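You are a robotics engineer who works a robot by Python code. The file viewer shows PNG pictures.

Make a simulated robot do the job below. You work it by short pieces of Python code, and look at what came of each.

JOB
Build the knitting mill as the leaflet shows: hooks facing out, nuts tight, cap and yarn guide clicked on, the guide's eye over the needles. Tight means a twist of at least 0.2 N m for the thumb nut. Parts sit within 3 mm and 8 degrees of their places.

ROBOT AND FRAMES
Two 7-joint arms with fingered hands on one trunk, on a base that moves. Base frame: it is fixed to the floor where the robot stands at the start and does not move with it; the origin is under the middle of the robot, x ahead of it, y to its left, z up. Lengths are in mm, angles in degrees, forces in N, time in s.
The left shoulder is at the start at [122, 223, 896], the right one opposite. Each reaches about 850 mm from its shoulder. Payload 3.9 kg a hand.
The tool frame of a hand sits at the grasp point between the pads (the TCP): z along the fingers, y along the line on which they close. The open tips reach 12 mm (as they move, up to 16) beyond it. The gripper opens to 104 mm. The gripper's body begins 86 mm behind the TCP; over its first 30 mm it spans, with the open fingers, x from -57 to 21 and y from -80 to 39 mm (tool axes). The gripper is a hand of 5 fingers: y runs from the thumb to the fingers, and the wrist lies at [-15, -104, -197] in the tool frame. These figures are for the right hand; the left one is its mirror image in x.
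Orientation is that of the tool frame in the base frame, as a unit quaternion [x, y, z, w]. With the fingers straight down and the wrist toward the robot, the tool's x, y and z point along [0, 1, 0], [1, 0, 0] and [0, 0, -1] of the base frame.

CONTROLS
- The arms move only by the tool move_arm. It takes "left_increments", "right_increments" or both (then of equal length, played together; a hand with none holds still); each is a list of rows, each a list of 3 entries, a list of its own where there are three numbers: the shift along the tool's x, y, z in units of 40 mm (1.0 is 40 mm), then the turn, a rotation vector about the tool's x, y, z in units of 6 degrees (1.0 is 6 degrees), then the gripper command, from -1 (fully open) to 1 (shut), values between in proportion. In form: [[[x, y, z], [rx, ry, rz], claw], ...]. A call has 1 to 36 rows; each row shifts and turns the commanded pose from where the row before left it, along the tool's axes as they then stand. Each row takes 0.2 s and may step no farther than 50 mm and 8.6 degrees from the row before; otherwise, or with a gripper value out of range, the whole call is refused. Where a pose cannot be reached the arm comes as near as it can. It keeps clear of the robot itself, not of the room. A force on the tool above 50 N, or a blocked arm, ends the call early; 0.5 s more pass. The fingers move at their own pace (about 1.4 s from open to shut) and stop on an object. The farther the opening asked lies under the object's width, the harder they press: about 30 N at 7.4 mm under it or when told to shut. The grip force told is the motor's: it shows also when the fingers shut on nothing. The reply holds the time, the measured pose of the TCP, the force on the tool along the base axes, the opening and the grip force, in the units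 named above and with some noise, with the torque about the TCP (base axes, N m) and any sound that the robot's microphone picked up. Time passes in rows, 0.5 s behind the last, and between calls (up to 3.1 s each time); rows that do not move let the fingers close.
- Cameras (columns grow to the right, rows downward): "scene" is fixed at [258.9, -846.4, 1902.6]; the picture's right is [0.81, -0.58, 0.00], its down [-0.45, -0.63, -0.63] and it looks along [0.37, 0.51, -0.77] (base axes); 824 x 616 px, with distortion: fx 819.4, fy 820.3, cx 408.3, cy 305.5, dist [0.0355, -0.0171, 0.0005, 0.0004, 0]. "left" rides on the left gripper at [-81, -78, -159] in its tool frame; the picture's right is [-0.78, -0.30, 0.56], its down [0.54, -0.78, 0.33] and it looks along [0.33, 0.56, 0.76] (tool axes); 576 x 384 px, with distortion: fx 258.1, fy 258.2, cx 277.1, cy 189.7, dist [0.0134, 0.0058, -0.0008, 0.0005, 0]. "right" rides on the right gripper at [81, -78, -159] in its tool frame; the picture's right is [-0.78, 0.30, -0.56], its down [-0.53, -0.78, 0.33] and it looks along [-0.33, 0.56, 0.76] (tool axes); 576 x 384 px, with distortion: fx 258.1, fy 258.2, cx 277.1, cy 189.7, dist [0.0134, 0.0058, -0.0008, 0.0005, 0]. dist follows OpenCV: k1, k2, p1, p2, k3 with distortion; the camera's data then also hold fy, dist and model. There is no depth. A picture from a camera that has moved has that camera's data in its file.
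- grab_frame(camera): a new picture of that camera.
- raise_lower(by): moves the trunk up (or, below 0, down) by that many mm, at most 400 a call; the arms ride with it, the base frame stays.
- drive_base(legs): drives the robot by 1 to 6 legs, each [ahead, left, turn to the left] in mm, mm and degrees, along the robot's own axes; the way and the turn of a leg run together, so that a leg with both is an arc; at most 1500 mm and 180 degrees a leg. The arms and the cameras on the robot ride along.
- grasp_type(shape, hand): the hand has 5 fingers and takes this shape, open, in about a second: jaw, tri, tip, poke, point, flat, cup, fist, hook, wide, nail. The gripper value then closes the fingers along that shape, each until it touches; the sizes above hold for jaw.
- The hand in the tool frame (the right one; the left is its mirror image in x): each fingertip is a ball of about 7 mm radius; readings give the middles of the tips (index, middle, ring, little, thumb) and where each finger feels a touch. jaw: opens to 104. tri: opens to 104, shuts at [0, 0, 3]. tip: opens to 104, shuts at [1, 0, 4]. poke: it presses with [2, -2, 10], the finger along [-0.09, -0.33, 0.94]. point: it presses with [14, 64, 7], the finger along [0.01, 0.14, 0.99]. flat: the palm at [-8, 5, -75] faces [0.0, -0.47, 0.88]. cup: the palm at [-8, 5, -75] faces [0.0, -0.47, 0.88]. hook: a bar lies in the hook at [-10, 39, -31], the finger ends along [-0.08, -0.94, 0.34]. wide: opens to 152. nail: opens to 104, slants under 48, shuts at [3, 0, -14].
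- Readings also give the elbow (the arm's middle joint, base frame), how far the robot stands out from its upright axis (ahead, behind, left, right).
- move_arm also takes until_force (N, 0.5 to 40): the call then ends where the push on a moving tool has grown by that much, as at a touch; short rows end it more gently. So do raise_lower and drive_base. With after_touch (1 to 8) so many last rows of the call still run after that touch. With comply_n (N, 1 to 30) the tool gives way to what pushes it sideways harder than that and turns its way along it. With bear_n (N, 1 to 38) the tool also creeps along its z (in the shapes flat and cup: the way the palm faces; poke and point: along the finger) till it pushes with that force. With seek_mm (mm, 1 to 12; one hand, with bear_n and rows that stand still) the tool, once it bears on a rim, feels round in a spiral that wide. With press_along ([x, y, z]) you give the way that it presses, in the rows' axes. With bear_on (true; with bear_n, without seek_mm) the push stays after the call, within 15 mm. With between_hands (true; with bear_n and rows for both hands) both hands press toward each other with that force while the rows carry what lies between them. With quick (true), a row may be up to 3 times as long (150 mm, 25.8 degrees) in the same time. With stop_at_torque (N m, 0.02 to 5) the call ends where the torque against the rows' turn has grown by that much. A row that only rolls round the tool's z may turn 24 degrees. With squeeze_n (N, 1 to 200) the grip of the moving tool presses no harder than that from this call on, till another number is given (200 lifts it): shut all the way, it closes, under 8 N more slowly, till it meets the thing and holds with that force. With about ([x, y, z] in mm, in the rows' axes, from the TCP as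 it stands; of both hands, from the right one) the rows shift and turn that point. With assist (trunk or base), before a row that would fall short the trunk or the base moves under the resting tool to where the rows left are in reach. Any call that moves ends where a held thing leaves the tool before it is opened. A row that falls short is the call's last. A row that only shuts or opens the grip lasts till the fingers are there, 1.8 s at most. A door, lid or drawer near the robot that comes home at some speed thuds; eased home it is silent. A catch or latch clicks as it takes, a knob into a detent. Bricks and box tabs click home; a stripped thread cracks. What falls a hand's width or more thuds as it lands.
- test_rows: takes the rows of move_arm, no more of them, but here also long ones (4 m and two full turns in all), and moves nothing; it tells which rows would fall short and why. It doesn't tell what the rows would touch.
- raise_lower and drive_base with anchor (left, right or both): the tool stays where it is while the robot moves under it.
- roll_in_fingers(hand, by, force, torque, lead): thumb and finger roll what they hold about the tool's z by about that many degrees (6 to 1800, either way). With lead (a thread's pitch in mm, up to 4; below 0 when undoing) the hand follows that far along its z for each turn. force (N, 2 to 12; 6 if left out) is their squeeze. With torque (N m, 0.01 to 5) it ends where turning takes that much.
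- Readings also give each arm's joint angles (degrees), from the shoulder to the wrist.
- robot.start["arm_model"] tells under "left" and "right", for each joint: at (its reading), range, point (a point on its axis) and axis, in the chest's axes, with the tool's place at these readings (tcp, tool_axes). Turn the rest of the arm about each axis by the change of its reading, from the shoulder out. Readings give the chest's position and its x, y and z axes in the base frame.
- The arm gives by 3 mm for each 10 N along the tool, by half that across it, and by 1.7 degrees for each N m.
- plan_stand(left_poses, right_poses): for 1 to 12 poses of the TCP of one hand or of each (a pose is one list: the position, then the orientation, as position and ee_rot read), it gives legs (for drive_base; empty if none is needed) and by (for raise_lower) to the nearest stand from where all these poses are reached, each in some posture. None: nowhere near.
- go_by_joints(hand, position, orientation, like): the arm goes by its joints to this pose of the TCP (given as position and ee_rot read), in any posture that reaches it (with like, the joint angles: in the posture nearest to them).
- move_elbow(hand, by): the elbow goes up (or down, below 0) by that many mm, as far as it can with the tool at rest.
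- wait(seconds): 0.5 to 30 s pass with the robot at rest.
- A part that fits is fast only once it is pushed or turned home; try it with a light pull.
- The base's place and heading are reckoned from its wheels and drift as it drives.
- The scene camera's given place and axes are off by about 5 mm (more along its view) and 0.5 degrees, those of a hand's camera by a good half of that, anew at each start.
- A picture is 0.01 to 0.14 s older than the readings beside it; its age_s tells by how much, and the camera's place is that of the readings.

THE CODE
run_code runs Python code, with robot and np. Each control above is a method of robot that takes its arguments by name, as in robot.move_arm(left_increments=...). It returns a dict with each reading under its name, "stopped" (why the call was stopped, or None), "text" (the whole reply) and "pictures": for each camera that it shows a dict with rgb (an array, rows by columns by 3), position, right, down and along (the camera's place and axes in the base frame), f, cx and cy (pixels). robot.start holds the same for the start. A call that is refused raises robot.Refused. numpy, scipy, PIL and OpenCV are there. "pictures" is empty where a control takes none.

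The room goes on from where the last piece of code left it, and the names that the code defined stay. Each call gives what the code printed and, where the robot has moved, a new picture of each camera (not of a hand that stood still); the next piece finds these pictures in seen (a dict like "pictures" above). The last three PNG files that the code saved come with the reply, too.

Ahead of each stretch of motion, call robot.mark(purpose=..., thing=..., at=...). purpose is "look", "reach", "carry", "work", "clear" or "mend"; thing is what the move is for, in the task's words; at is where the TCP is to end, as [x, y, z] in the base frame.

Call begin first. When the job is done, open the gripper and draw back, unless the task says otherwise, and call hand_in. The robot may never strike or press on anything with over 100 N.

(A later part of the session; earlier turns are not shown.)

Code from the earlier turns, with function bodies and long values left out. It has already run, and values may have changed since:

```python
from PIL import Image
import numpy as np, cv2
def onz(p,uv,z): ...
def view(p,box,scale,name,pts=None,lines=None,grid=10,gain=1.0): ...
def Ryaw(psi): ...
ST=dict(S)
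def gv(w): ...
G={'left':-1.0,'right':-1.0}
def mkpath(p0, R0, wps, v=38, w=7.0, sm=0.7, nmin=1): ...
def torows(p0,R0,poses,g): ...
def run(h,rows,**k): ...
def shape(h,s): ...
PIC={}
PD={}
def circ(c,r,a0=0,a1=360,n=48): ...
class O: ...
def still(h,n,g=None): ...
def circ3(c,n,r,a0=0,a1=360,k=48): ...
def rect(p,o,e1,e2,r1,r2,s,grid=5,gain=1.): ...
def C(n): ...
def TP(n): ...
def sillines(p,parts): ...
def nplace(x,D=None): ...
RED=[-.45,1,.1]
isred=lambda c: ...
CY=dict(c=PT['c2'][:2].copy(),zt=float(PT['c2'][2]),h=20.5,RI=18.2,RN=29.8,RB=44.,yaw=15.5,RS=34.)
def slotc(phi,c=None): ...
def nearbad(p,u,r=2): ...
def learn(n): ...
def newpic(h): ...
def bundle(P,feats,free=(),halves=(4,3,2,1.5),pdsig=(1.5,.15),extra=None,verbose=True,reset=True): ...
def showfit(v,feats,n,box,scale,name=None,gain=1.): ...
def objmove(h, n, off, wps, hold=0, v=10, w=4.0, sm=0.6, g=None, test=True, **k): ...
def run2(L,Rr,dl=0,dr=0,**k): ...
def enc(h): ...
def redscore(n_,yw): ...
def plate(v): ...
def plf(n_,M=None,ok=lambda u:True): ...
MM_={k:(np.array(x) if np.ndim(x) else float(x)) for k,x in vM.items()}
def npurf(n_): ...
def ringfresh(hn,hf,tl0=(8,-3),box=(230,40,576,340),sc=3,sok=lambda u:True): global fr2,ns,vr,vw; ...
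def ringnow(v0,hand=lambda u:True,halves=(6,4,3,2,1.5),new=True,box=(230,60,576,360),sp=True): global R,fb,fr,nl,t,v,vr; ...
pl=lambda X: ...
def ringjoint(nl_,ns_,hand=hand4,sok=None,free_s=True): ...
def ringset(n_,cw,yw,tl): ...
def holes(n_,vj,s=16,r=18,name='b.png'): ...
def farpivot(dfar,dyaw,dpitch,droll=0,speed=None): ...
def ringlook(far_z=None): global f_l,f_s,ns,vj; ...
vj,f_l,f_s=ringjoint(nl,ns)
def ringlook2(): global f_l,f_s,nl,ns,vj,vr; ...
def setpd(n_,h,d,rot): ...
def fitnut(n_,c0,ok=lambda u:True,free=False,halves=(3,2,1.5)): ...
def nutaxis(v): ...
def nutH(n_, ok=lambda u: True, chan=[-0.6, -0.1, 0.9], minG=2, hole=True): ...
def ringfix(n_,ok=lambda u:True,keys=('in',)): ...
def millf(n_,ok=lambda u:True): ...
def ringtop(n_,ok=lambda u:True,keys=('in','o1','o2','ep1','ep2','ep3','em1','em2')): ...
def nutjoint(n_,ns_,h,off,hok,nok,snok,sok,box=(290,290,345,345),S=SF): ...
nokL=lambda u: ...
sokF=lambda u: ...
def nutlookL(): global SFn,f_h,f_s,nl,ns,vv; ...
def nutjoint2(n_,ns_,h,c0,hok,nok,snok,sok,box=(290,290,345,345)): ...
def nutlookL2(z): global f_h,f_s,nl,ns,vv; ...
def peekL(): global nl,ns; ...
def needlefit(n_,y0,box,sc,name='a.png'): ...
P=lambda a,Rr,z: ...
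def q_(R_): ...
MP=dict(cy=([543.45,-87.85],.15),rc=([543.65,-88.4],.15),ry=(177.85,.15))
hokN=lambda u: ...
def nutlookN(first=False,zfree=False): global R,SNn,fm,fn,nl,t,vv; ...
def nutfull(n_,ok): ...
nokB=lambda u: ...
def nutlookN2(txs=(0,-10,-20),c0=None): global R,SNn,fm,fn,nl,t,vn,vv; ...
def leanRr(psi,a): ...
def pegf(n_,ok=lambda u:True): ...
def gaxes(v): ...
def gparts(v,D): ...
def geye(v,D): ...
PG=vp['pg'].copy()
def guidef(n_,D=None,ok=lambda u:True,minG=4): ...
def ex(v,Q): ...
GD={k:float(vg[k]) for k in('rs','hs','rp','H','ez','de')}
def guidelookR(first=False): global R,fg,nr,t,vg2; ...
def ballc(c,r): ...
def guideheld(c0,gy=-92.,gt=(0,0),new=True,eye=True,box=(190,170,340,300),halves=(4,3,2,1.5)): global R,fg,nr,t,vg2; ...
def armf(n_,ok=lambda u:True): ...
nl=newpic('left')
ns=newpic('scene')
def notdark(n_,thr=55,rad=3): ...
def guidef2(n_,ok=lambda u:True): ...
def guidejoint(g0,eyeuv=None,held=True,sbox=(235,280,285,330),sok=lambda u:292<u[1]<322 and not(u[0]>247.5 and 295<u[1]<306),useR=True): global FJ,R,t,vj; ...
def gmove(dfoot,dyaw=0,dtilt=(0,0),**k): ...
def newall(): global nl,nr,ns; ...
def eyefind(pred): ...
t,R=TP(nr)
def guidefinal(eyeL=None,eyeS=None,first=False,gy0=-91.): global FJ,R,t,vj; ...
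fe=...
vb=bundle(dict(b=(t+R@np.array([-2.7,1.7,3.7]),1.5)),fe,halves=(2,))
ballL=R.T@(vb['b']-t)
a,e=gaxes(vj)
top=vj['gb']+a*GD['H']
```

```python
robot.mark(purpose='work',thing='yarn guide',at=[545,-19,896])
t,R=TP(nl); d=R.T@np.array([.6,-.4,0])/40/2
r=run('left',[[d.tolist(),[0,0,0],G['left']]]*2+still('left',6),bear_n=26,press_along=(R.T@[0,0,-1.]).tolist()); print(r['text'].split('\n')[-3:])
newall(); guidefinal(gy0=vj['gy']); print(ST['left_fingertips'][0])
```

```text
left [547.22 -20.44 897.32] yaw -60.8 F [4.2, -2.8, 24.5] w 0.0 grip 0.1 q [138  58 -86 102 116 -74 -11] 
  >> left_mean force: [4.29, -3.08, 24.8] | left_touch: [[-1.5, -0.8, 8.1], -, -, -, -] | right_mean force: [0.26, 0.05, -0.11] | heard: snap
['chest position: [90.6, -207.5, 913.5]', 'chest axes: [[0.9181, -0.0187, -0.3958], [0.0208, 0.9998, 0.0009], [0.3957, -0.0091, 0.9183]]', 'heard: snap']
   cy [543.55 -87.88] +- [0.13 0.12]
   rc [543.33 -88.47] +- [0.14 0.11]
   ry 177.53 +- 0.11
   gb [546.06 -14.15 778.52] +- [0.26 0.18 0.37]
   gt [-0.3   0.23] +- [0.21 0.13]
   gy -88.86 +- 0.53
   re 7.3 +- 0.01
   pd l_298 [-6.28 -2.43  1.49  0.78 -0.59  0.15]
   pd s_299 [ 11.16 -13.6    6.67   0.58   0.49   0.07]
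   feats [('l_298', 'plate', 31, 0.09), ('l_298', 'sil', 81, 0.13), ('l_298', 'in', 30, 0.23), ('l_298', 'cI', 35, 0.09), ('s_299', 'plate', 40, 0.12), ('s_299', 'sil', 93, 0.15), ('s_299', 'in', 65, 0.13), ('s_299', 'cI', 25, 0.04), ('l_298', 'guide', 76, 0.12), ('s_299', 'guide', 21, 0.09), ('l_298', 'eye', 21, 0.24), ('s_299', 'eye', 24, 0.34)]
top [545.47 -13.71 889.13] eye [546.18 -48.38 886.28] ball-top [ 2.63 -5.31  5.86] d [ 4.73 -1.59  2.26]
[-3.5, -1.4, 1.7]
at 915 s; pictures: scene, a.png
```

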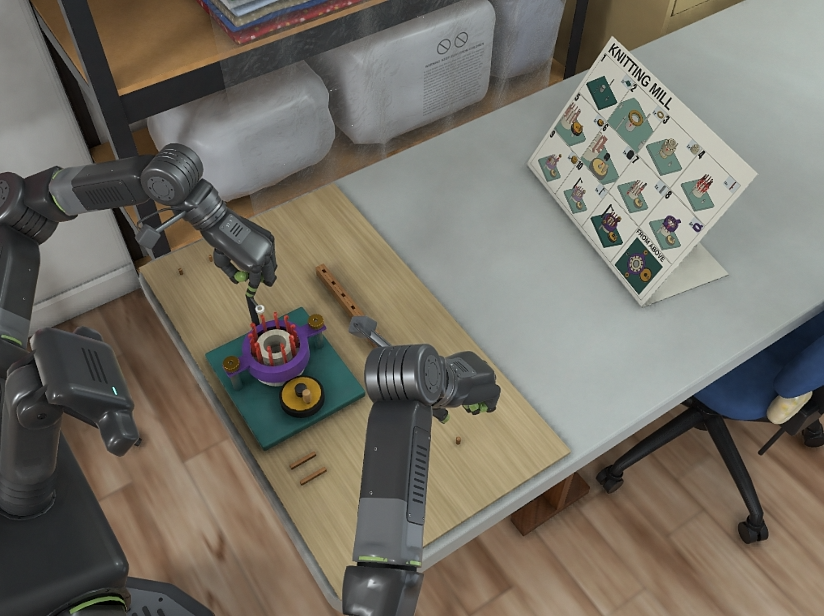

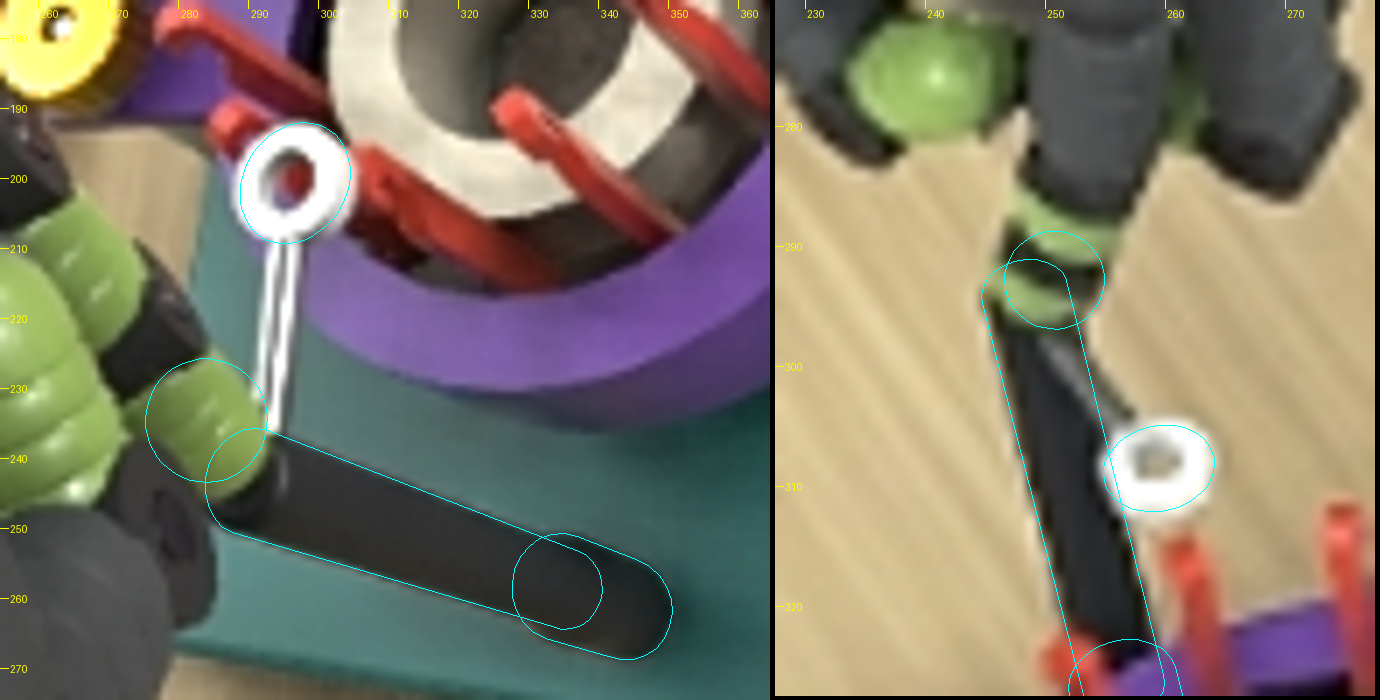

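```python
t,R=TP(nl); learn(nl); RC=Ryaw(-4); top=np.r_[546.0,-14.1,889.1]
robot.mark(purpose='reach',thing='yarn guide',at=[541,-14,881])
PINl=np.array([-.3,1.2,3.7])
r=objmove('left',nl,PINl,[(t+R@PINl+[-1,1,14],R,7),(top+[0,0,42],Ryaw(-35)),(top+[0,0,42],RC)],v=14,w=8)
shape('left','tip')
nl0=nl; nl=newpic('left'); setpd(nl,'left',np.array([3.3,-1.5,2.3]),[.6,-.45,.1]); ns=newpic('scene'); PD[ns]=PD['s_299'].copy()
```

```text
left [538.67 -12.57 919.48] yaw -5.0 F [1.0, -0.1, 0.0] w 0.0 grip 0.1 q [151  54 -93 115  91 -86  58] 
[[-0.4, 55.7, 3.4], [9.3, -4.2, -46.9], [25.3, -7.1, -55.5], [36.2, -8.6, -61.7], [-0.9, -56.0, 2.2]]
at 919 s; pictures: scene, left
```

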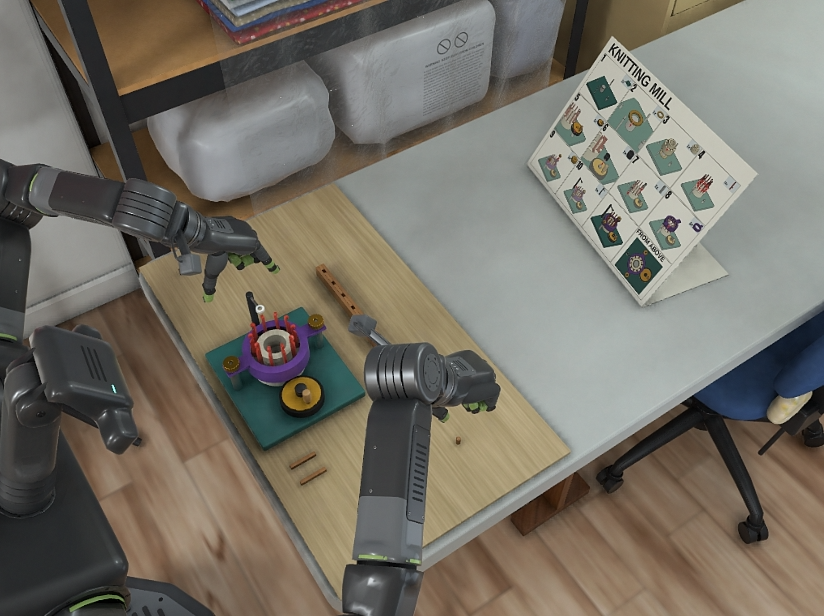

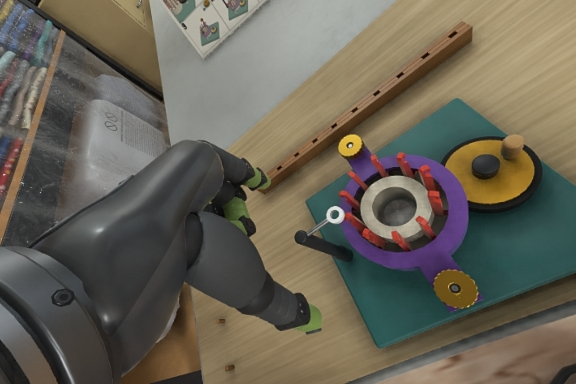

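```python
ballL=PINl.copy()
guidefinal(first=True,gy0=-89.)
a,e=gaxes(vj); top=vj['gb']+a*GD['H']; t,R=TP(nl); n_over=nl; s_over=ns
r=objmove('left',nl,PINl,[(top+[0,0,14],RC,4),(top+[0,0,-10],RC,5)],g=gv(23),until_force=3.5)
newall(); guidefinal(gy0=vj['gy'])
```

```text
cy [543.66 -87.89] +- [0.11 0.11]
   rc [543.39 -88.48] +- [0.11 0.09]
   ry 177.43 +- 0.08
   gb [545.63 -14.54 778.7 ] +- [0.22 0.17 0.42]
   gt [0.47 0.32] +- [0.11 0.06]
   gy -90.84 +- 0.29
   re 7.3 +- 0.01
   pd l_300 [-4.4  -7.11  2.56  0.94 -0.87  0.24]
   pd s_301 [  9.65 -14.88   5.9    0.65   0.4   -0.06]
   feats [('l_300', 'plate', 78, 0.24), ('l_300', 'sil', 135, 0.15), ('l_300', 'in', 29, 0.17), ('l_300', 'cI', 49, 0.17), ('s_301', 'plate', 40, 0.1), ('s_301', 'sil', 94, 0.15), ('s_301', 'in', 66, 0.15), ('s_301', 'cI', 25, 0.04), ('l_300', 'guide', 77, 0.12), ('s_301', 'guide', 39, 0.13), ('l_300', 'eye', 24, 0.31), ('s_301', 'eye', 24, 0.42)]
top [546.54 -13.93 889.31] eye [546.01 -48.61 886.51] ball-top [-3.11  3.41 26.95] d [ 4.08 -2.06  1.01]
left [543.56 -17.65 880.96] yaw -5.0 F [-0.1, 0.4, 0.6] w 22.0 grip 0.1 q [147  55 -94 120  84 -82  61] 
   cy [543.55 -87.88] +- [0.12 0.1 ]
   rc [543.33 -88.41] +- [0.1  0.08]
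   ry 177.38 +- 0.07
   gb [545.88 -14.6  778.88] +- [0.22 0.19 0.46]
   gt [0.24 0.26] +- [0.14 0.11]
   gy -91.04 +- 0.38
   re 7.3 +- 0.01
   pd l_303 [-5.28 -5.99  2.29  0.82 -0.83  0.11]
   pd s_304 [  7.01 -16.05   5.12   0.7    0.29  -0.06]
   feats [('l_303', 'plate', 79, 0.11), ('l_303', 'sil', 155, 0.12), ('l_303', 'in', 33, 0.15), ('l_303', 'cI', 47, 0.17), ('s_304', 'plate', 41, 0.12), ('s_304', 'sil', 94, 0.14), ('s_304', 'in', 66, 0.14), ('s_304', 'cI', 25, 0.04), ('l_303', 'guide', 62, 0.17), ('s_304', 'guide', 39, 0.14), ('l_303', 'eye', 22, 0.4), ('s_304', 'eye', 24, 0.44)]
top [546.34 -14.1  889.5 ] eye [545.7  -48.77 886.66] ball-top [  1.91  -0.3  -10.97] d [ 4.49 -1.59  1.29]
at 922 s; pictures: scene, left, a.png
```

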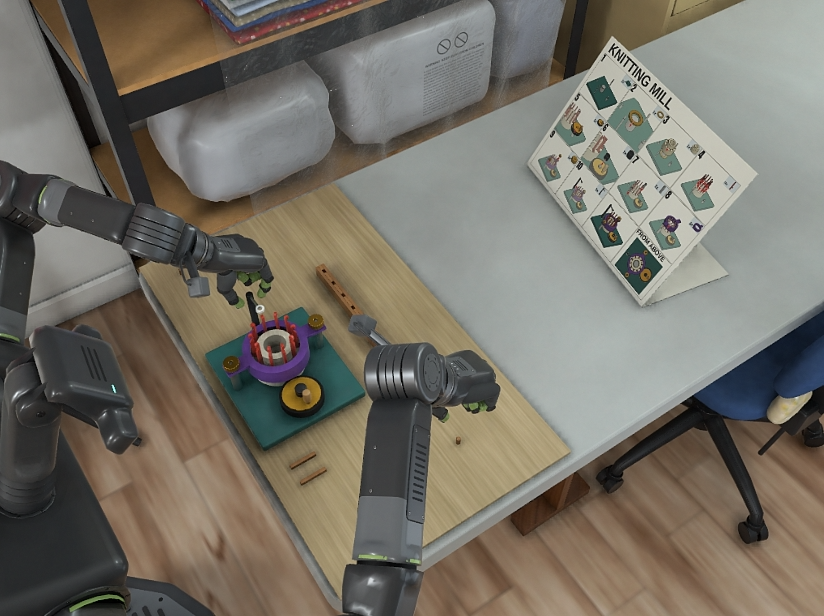

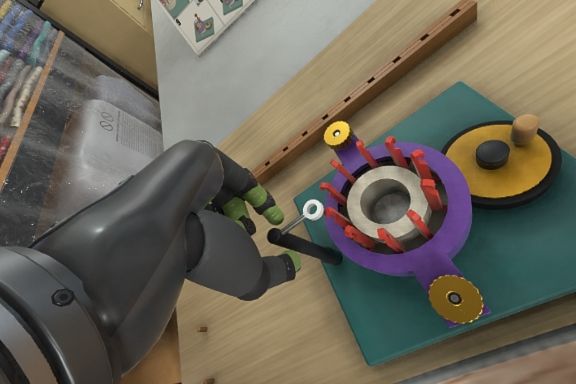

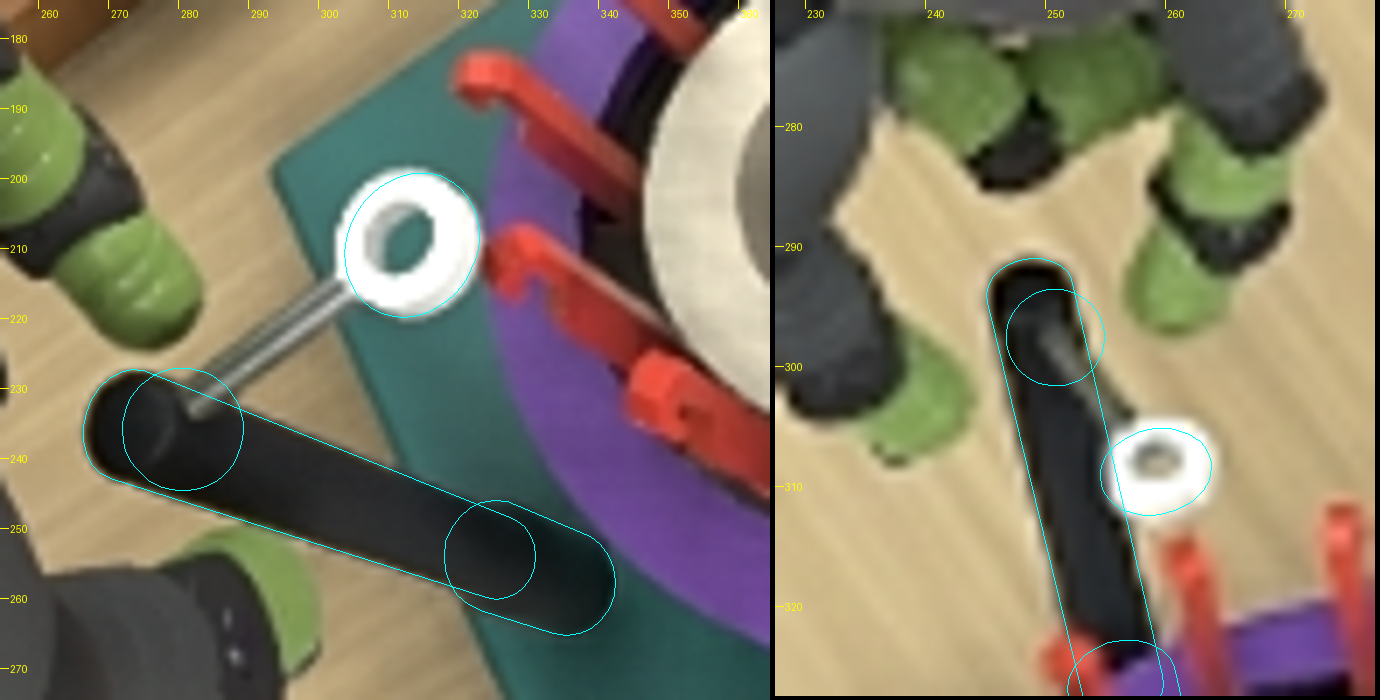

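```python
t,R=TP(nl); ps=mkpath(t,R,[(t+[-1.8,.2,0],R)],v=1)
r=run('left',torows(t,R,ps,gv(18))+still('left',2,1.0),squeeze_n=7)
robot.mark(purpose='work',thing='yarn guide',at=[541,-17,883])
up=(R.T@[0,0,.5]/40).tolist()
r=run('left',[[up,[0,0,0],1.0]]*8,until_force=3.5)
newall(); guidefinal(gy0=vj['gy'])
```

```text
left [544.24 -14.79 882.99] yaw -5.0 F [2.1, 0.3, 0.6] w 3.7 grip 7.4 q [147  56 -94 120  84 -83  61] 
  >> left_mean force: [2.36, -0.19, 0.43] | left_touch: [[0.1, 5.9, 4.5], -, -, -, [-0.1, -5.9, 2.6]] | right_mean force: [-0.22, -0.07, -0.06]
left [543.73 -16.83 883.67] yaw -5.1 F [2.2, 0.0, -2.7] w 3.6 grip 7.6 q [147  56 -94 120  85 -83  61] 
  >> left_touch: [[-1.1, 6.0, 5.6], -, -, -, [0.2, -6.3, 3.2]]
   cy [543.55 -87.87] +- [0.12 0.11]
   rc [543.31 -88.43] +- [0.11 0.09]
   ry 177.4 +- 0.08
   gb [545.9  -14.48 778.77] +- [0.23 0.19 0.47]
   gt [0.19 0.18] +- [0.17 0.11]
   gy -91.29 +- 0.42
   re 7.3 +- 0.01
   pd l_306 [-4.48 -5.1   2.22  0.92 -0.78  0.13]
   pd s_307 [  6.07 -14.85   4.9    0.65   0.25  -0.05]
   feats [('l_306', 'plate', 77, 0.12), ('l_306', 'sil', 160, 0.12), ('l_306', 'in', 32, 0.21), ('l_306', 'cI', 47, 0.19), ('s_307', 'plate', 41, 0.13), ('s_307', 'sil', 94, 0.14), ('s_307', 'in', 65, 0.12), ('s_307', 'cI', 25, 0.03), ('l_306', 'guide', 64, 0.15), ('s_307', 'guide', 21, 0.07), ('l_306', 'eye', 24, 0.5), ('s_307', 'eye', 24, 0.52)]
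top [546.26 -14.12 889.39] eye [545.47 -48.79 886.5 ] ball-top [ 0.96  0.75 -8.85] d [ 3.99 -1.38  1.1 ]
at 926 s; pictures: scene, left, a.png
```

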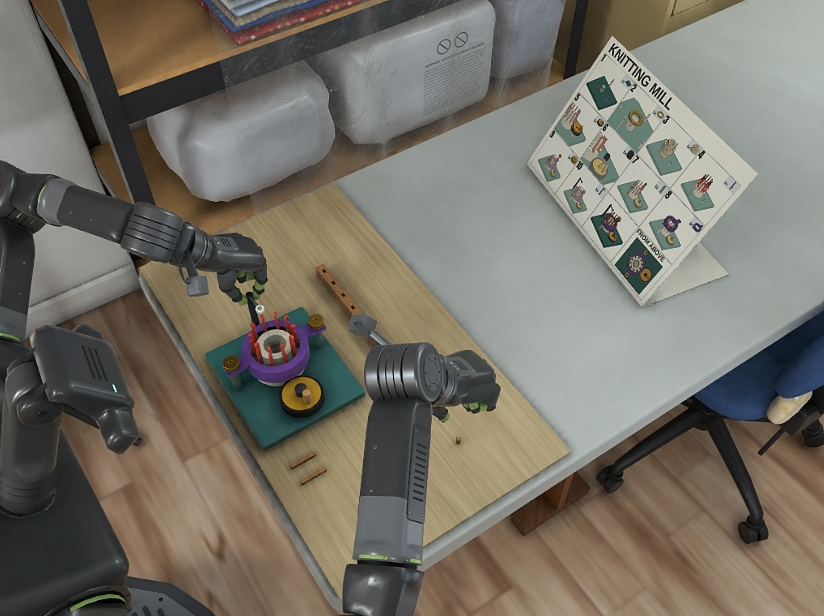

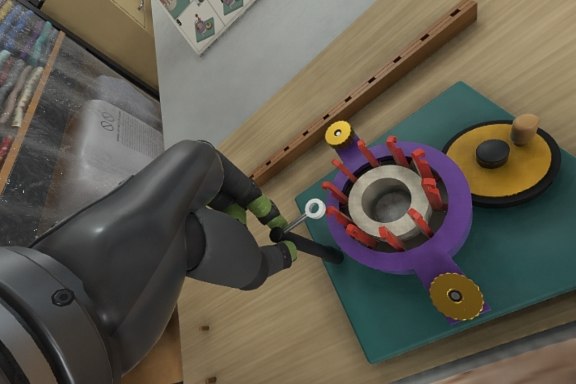

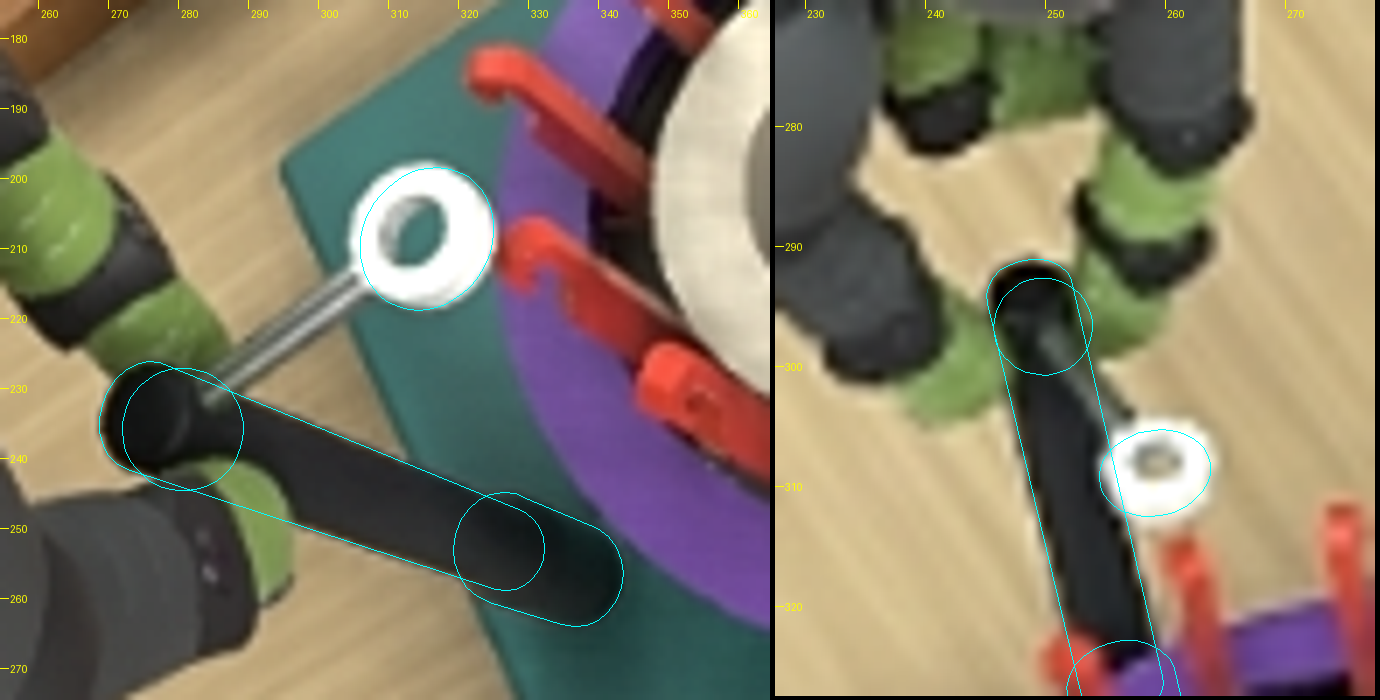

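```python
robot.mark(purpose='clear',thing='yarn guide',at=[560,140,960])
dn=(R.T@[0,0,-1.]/40).tolist()
r=run('left',[[dn,[0,0,0],1.0]]*2+still('left',2,gv(34)))
newall(); guidefinal(gy0=vj['gy'])
CY['c']=vj['cy'].copy()
ys=np.arange(214,250,1.); s=[redscore(nl,y) for y in ys]; y0=ys[np.argmax(s)]; print(y0)
vy=needlefit(nl,y0,(300,120,490,290),6,'b.png')
# nuts, cap and crank
def nutw(n_,c,ok=lambda u:True):
    fn=nutH(n_,ok); return bundle(dict(nc=(np.r_[c,843.4],[.3,.3,2]),nt=([0,0],3)),fn,halves=(3,2,1.5))
nutw(nl,[467.8,-85.5]); nutw(nl,[619.1,-91.3])
p=C(nl); print('knob',onz(p,np.array([[527.,127.]]),827),'cap',onz(p,np.array([[492.,151.]]),815))
view(p,(280,70,576,370),4,'c.png',gain=1.3)
```

```text
left [543.87 -17.07 883.47] yaw -5.1 F [-0.3, -0.7, -0.3] w 33.2 grip 0.1 q [147  56 -94 120  84 -83  61] 
  >> left_mean force: [0.04, 0.09, -0.25] | right_mean force: [-0.03, -0.2, -0.06]
   cy [543.54 -87.88] +- [0.12 0.11]
   rc [543.3  -88.42] +- [0.1  0.09]
   ry 177.4 +- 0.07
   gb [545.8  -14.63 779.02] +- [0.23 0.19 0.46]
   gt [0.2  0.22] +- [0.14 0.11]
   gy -91.35 +- 0.38
   re 7.3 +- 0.01
   pd l_309 [-4.45 -4.85  2.27  0.85 -0.77  0.11]
   pd s_310 [  9.12 -15.24   5.2    0.66   0.38  -0.03]
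   feats [('l_309', 'plate', 78, 0.13), ('l_309', 'sil', 158, 0.14), ('l_309', 'in', 35, 0.16), ('l_309', 'cI', 47, 0.16), ('s_310', 'plate', 42, 0.1), ('s_310', 'sil', 93, 0.16), ('s_310', 'in', 65, 0.11), ('s_310', 'cI', 25, 0.03), ('l_309', 'guide', 64, 0.14), ('s_310', 'guide', 39, 0.14), ('l_309', 'eye', 24, 0.5), ('s_310', 'eye', 24, 0.61)]
top [546.19 -14.21 889.63] eye [545.37 -48.88 886.77] ball-top [ 1.22  0.67 -9.36] d [ 4.   -1.33  1.08]
232.0
   y 232.41 +- 0.06
   dz [-1.48  0.66  0.13  1.34 -8.13  1.93  3.41  2.95  3.83 -4.66] +- [0.31 0.26 0.23 0.36 0.39 0.25 0.29 0.53 0.43 0.82]
   feats [('l_309', 'nd', 251, 0.43)]
   nc [468.1  -85.42 844.32] +- [0.15 0.14 0.45]
   nt [-0.05 -0.69] +- [2.23 2.26]
   feats [('l_309', 'nut', 68, 0.14), ('l_309', 'nuth', 16, 0.11)]
   nc [619.34 -91.26 842.34] +- [0.31 0.08 0.39]
   nt [5.79 0.72] +- [0.86 1.26]
   feats [('l_309', 'nut', 50, 0.16), ('l_309', 'nuth', 8, 0.31)]
knob [ 536.13 -186.98  827.  ] cap [ 539.23 -167.54  815.  ]
at 929 s; pictures: scene, left, a.png, b.png, c.png
```

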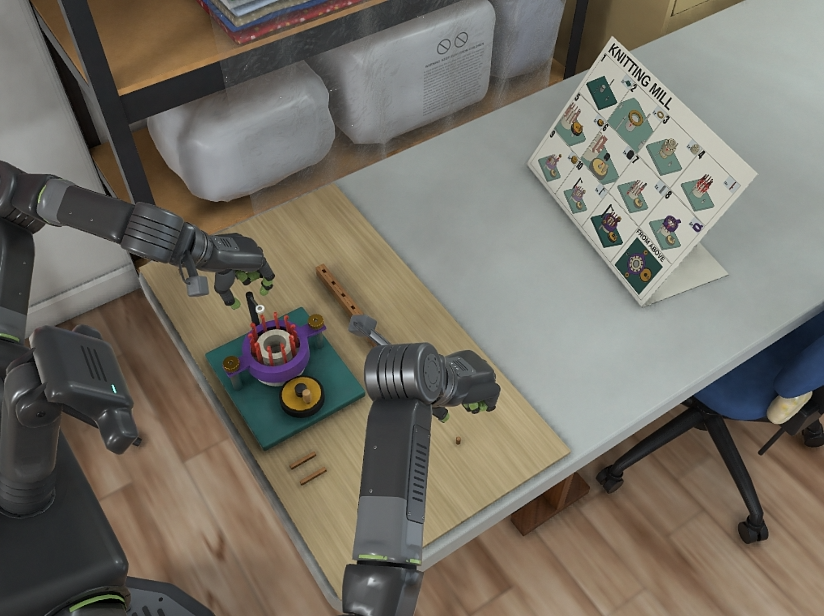

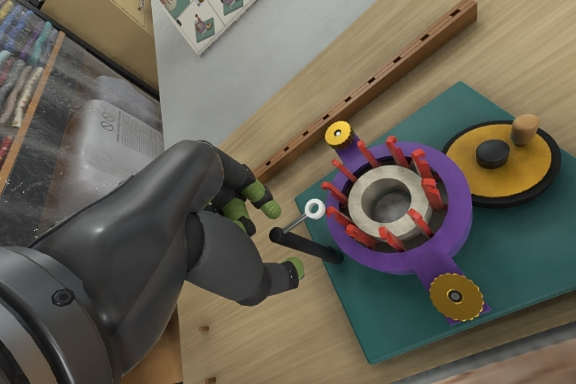

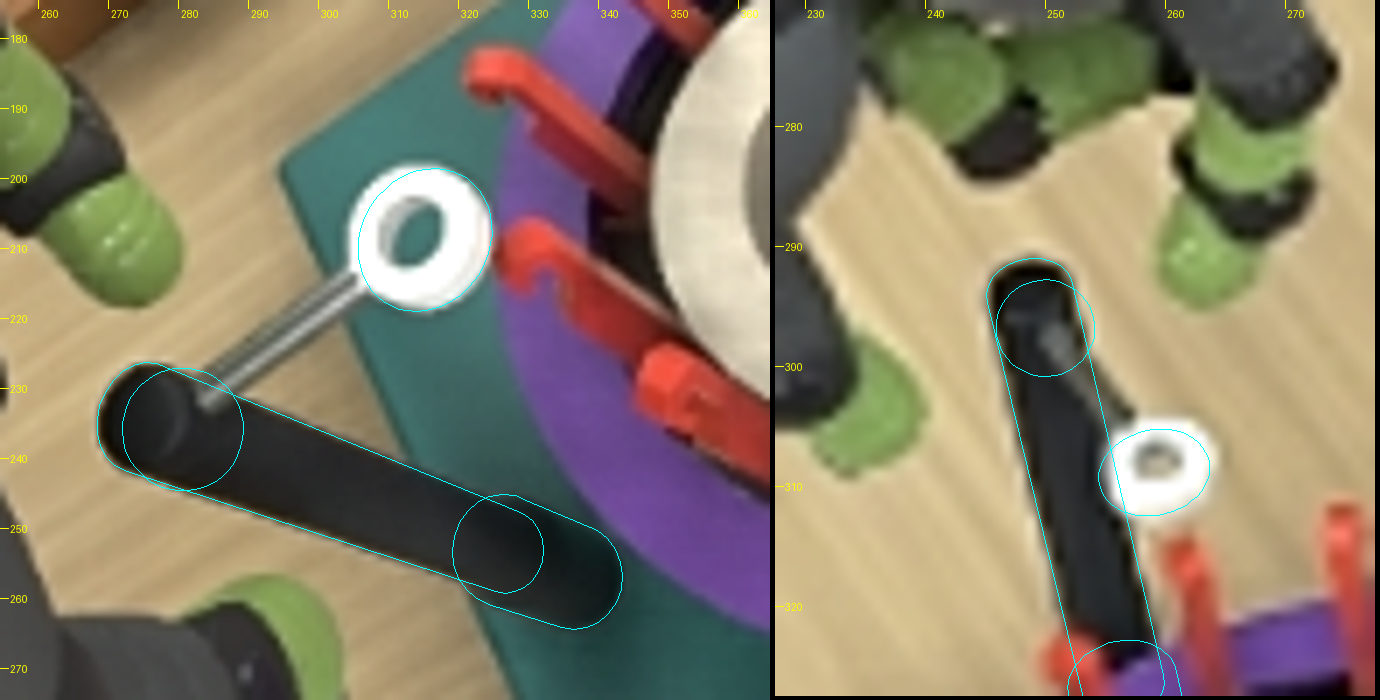

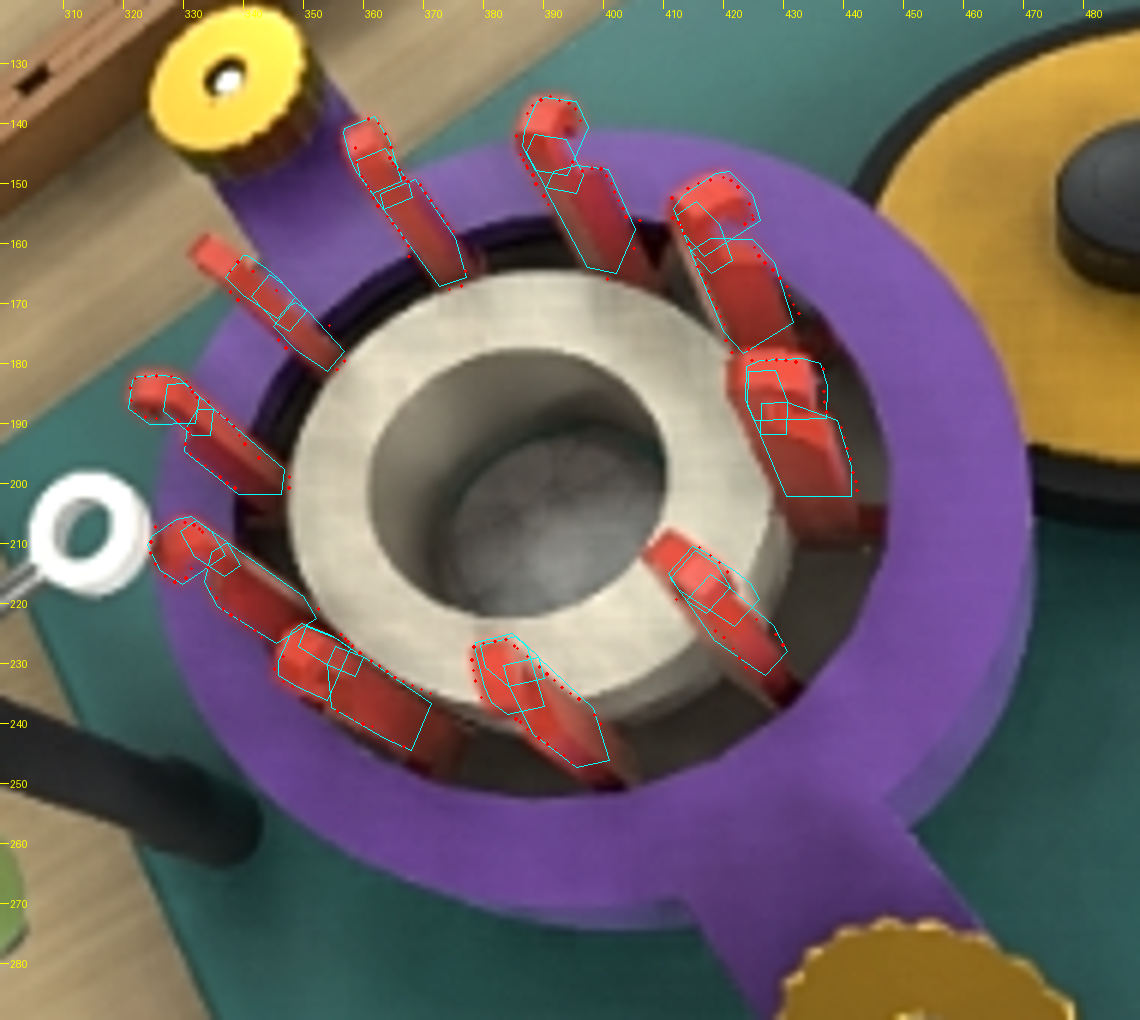

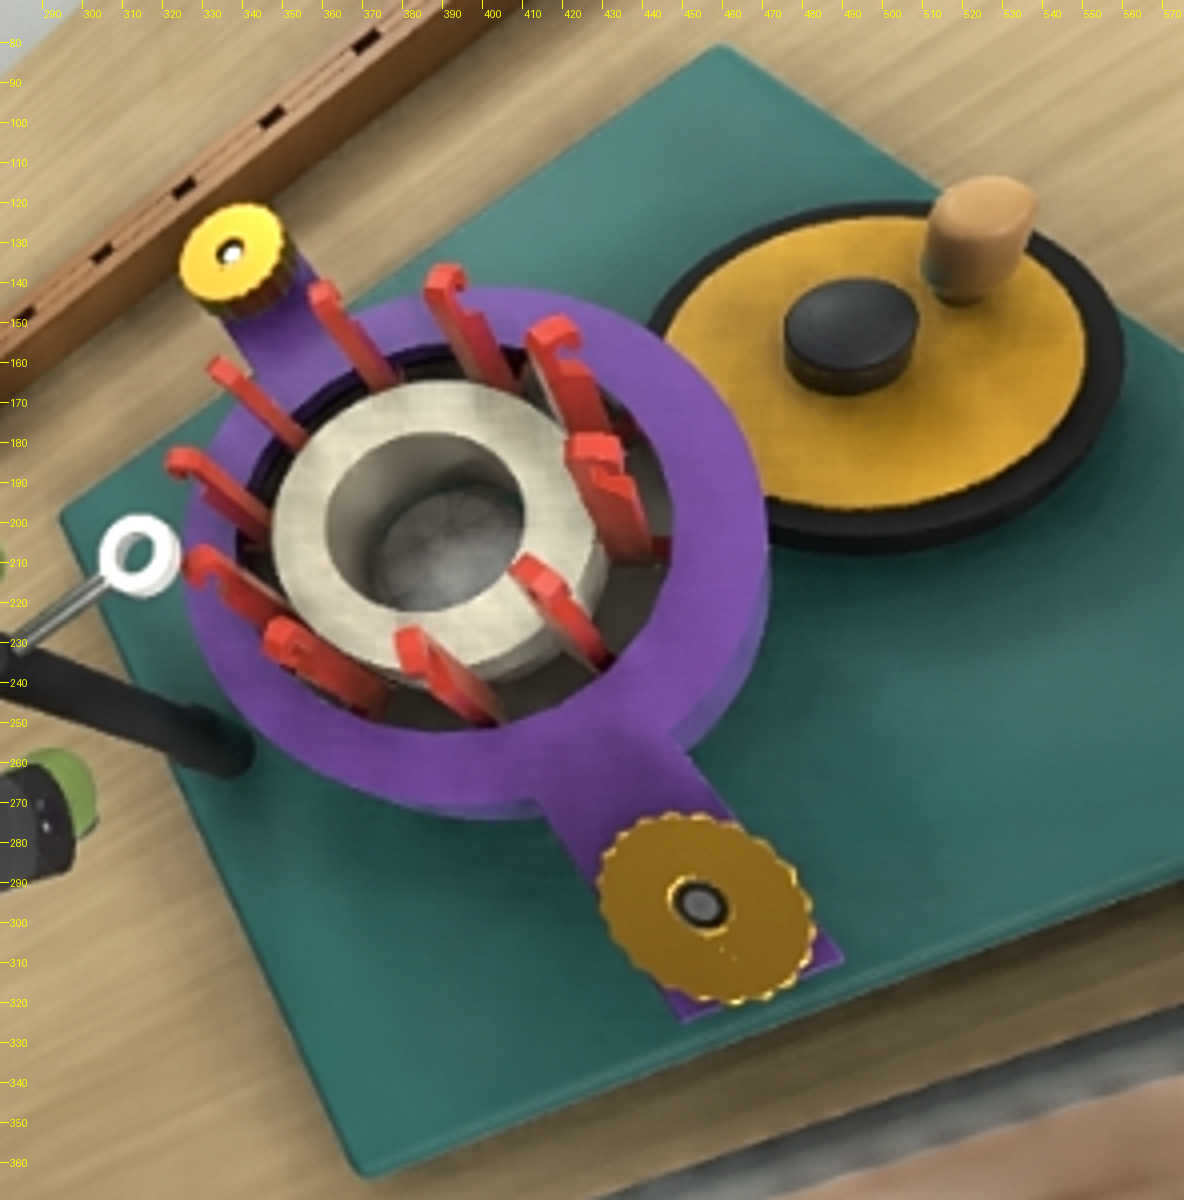

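```python
views=['l_257','l_264','l_292','l_300','l_309']
views=[k for k in views if k in PD]
PD['l_264']=PD['l_263'].copy() if 'l_263' in PD else PD['l_264']
views=['l_255','l_258','l_292','l_300','l_309']
def needle1(k,v):
    ph=232.2+36*k
    return [np.c_[b[:,:2],np.maximum(b[:,2],838.1)] for b in nplace(np.r_[slotc(ph,np.array([543.7,-87.88]))[:2],CY['zt']-CY['h']+55,ph,0,0]) if b[:,2].max()>840]
def needleT(k,v):
    # lean about the slot (pivot 30 mm under the cylinder's shoulder), lift dz
    out=[]; ph=np.radians(232.2+36*k); er=np.array([np.cos(ph),np.sin(ph),0]); et=np.array([-er[1],er[0],0])
    for b in needle1(k,v):
        h=(b[:,2:3]-803)/70; out.append(b+h*(v['dr'][k]*er+v['dt'][k]*et)+[0,0,1]*np.where(b[:,2:3]>838.2,v['dz'][k],0))
    return out
fe=[dict(n=n_,kind='s',t='nd',f=lambda v:sum([needleT(k,v) for k in range(10)],[]),chan=RED,minG=3,inside=isred,step=1.5) for n_ in views]
vN=bundle(dict(dz=(np.zeros(10),1.),dr=(np.zeros(10),1.),dt=(np.zeros(10),1.)),fe,halves=(3,2.5,2,1.5))
a_=showfit(vN,fe,'l_309',(300,120,460,270),4.4,None,gain=1.3); b_=showfit(vN,fe,'l_258',(295,105,455,255),4.4,None,gain=1.3)
im=Image.new('RGB',(1410,660)); im.paste(a_,(0,0)); im.paste(b_,(706,0)); im.save('a.png')
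ims=[]
for k in ('l_236','l_245','l_257','l_300'):
    ims.append(rect(C(k),[539.9,-168.6,826],[1,0,0],[0,1,0],(-35,35),(-45,25),5,grid=10,gain=1.3))
im=Image.new('RGB',(1400,350))
for i,a in enumerate(ims): im.paste(a,(350*i,0))
im.save('b.png')
```

```text
dz [-0.01  1.48  1.58  2.11 -2.55  1.79  1.07  2.    1.23  2.92] +- [0.16 0.15 0.14 0.15 0.2  0.13 0.16 0.17 0.14 0.15]
   dr [-1.6  -0.64 -0.72 -0.2   1.8   0.55  0.9  -0.4  -0.11 -0.61] +- [0.04 0.05 0.04 0.04 0.06 0.07 0.07 0.06 0.06 0.04]
   dt [-0.36  0.08  0.5   0.11  1.68 -0.39 -0.38 -0.59 -0.78 -0.94] +- [0.06 0.04 0.04 0.05 0.05 0.04 0.04 0.05 0.05 0.05]
   feats [('l_255', 'nd', 297, 0.64), ('l_258', 'nd', 376, 0.42), ('l_292', 'nd', 215, 0.33), ('l_300', 'nd', 225, 0.35), ('l_309', 'nd', 323, 0.32)]
at 929 s; pictures: a.png, b.png
```

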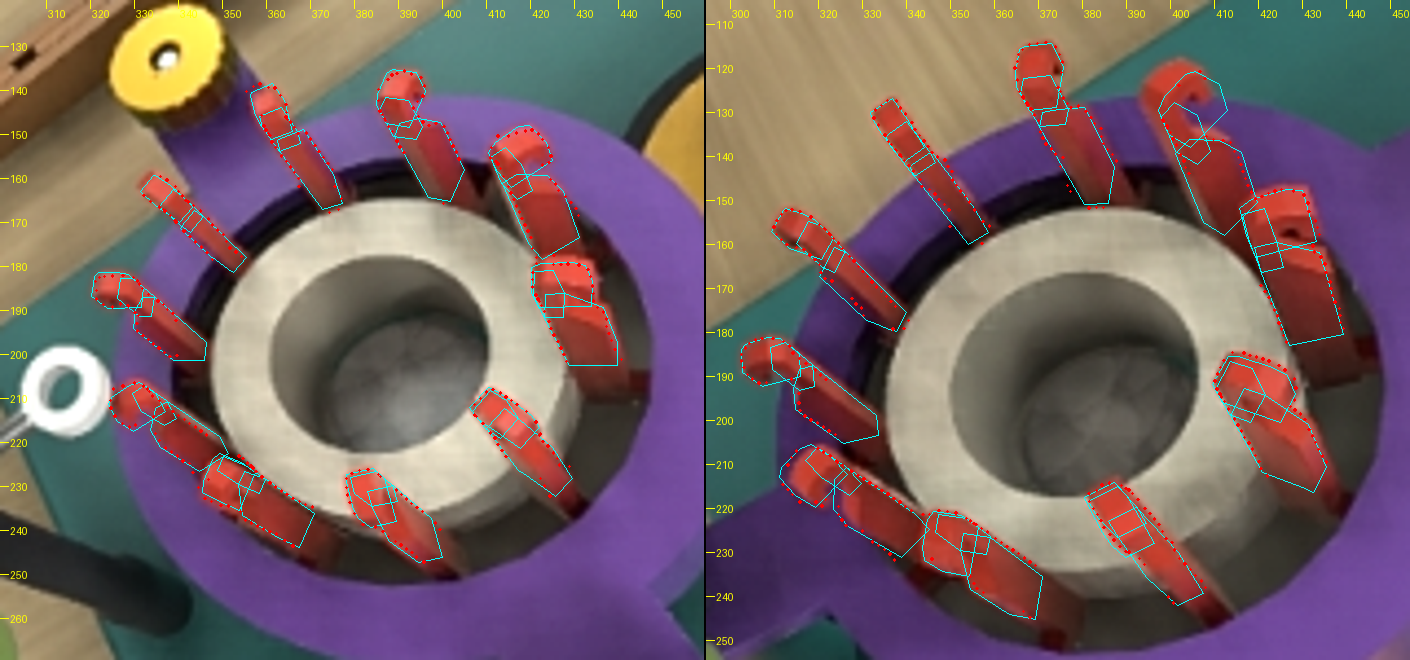

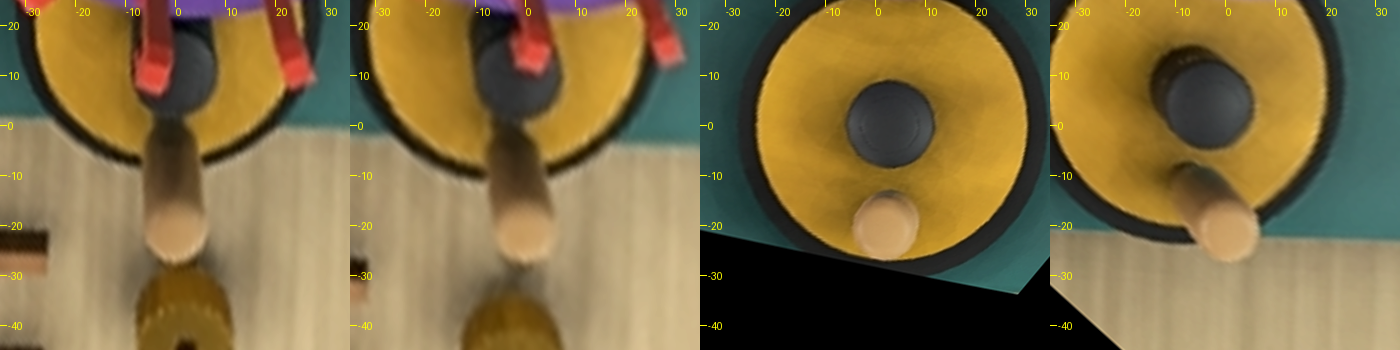

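```python
dz0=np.full(10,1.6); dr0=np.zeros(10); dt0=np.zeros(10); dt0[4]=1.5
vN=bundle(dict(dz=(dz0,1.),dr=(dr0,1.),dt=(dt0,1.)),fe,halves=(3,2.5,2,1.5))
a_=showfit(vN,fe,'l_309',(300,120,460,270),4.4,None,gain=1.3); b_=showfit(vN,fe,'l_258',(295,105,455,255),4.4,None,gain=1.3)
im=Image.new('RGB',(1410,660)); im.paste(a_,(0,0)); im.paste(b_,(706,0)); im.save('a.png')
```

```text
dz [0.1  1.53 1.68 3.88 1.94 1.87 1.2  1.96 1.25 2.93] +- [0.16 0.15 0.14 0.16 0.14 0.13 0.15 0.17 0.14 0.15]
   dr [-1.59 -0.64 -0.74 -0.26  0.32  0.52  0.87 -0.36 -0.13 -0.61] +- [0.04 0.05 0.05 0.04 0.06 0.07 0.07 0.06 0.06 0.04]
   dt [-0.36  0.08  0.49  0.27  1.97 -0.4  -0.4  -0.57 -0.79 -0.93] +- [0.06 0.04 0.04 0.05 0.05 0.04 0.04 0.05 0.05 0.05]
   feats [('l_255', 'nd', 303, 0.63), ('l_258', 'nd', 389, 0.44), ('l_292', 'nd', 209, 0.35), ('l_300', 'nd', 230, 0.39), ('l_309', 'nd', 327, 0.32)]
at 929 s; pictures: a.png
```

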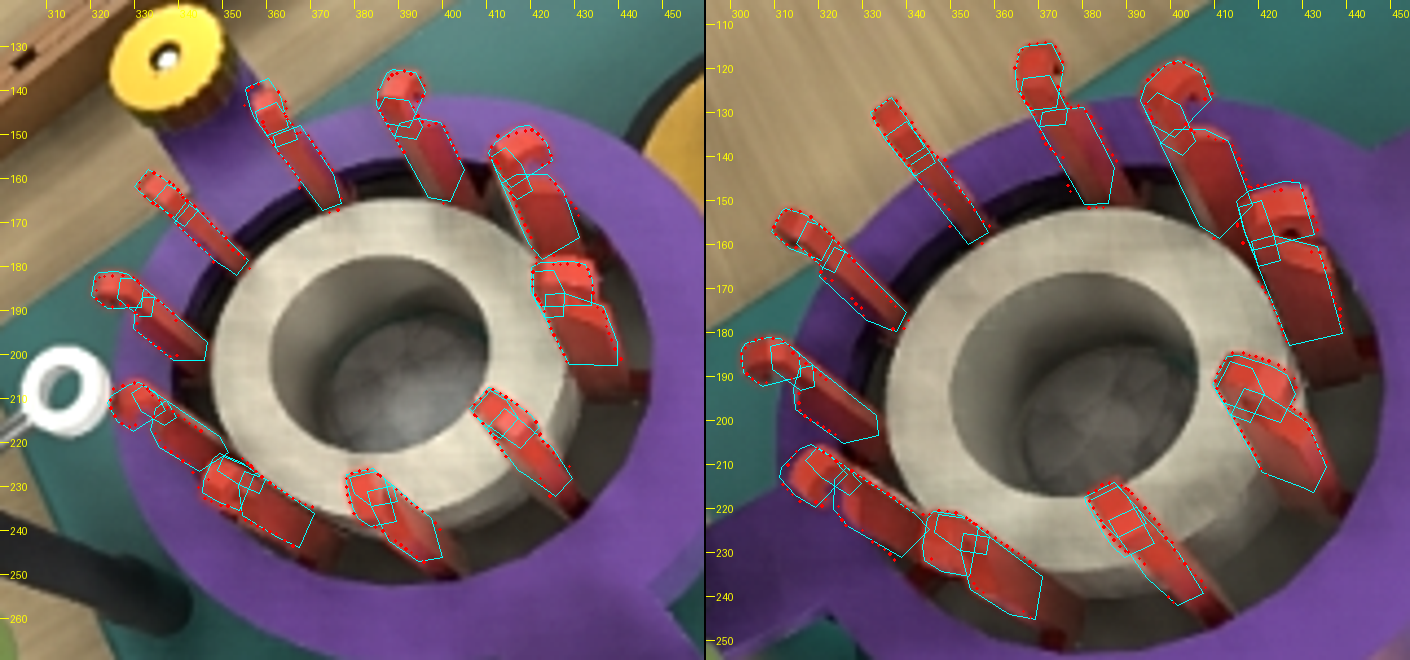

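```python
t,R=TP(nl)
robot.mark(purpose='clear',thing='knitting mill',at=[565,140,965])
ps=mkpath(t,R,[(t+[0,0,28],R,12),(t+[4,30,62],R),(np.array([570,140,968.]),Ryaw(-25))],v=30,w=5)
gs=[G['left'] if p_[2]<t[2]+40 else -1.0 for p_,_ in ps]
L=torows(t,R,ps,gs)+still('left',2,-1.0)
r=run2(L,still('right',len(L),-1.0))
newall()
view(C(ns),(190,270,390,500),5,'a.png',gain=1.2,lines=sillines(C(ns),plate(MM_)))
a=PIC['sc0']['rgb'].astype(int); b=PIC[ns]['rgb'].astype(int)
im=Image.new('RGB',(1648,616)); im.paste(Image.fromarray(PIC['sc0']['rgb']),(0,0)); im.paste(Image.fromarray(PIC[ns]['rgb']),(824,0)); im.save('b.png')
```

```text
left [566.39 138.01 971.93] yaw -25.9 F [-0.3, 0.2, -1.4] w 101.9 grip 0.1 q [149  66 -87  91 104 -88   4] 
right [ 655.24 -403.96  940.89] yaw 4.1 F [-0.5, 0.1, -0.4] w 94.9 grip 0.2 q [ 144   39  -92   85  -92   81 -138] 
  >> left_mean force: [0.06, 0.04, 0.14] | right_mean force: [0.08, 0.0, -0.07]
at 935 s; pictures: scene, right, left, a.png, b.png
```

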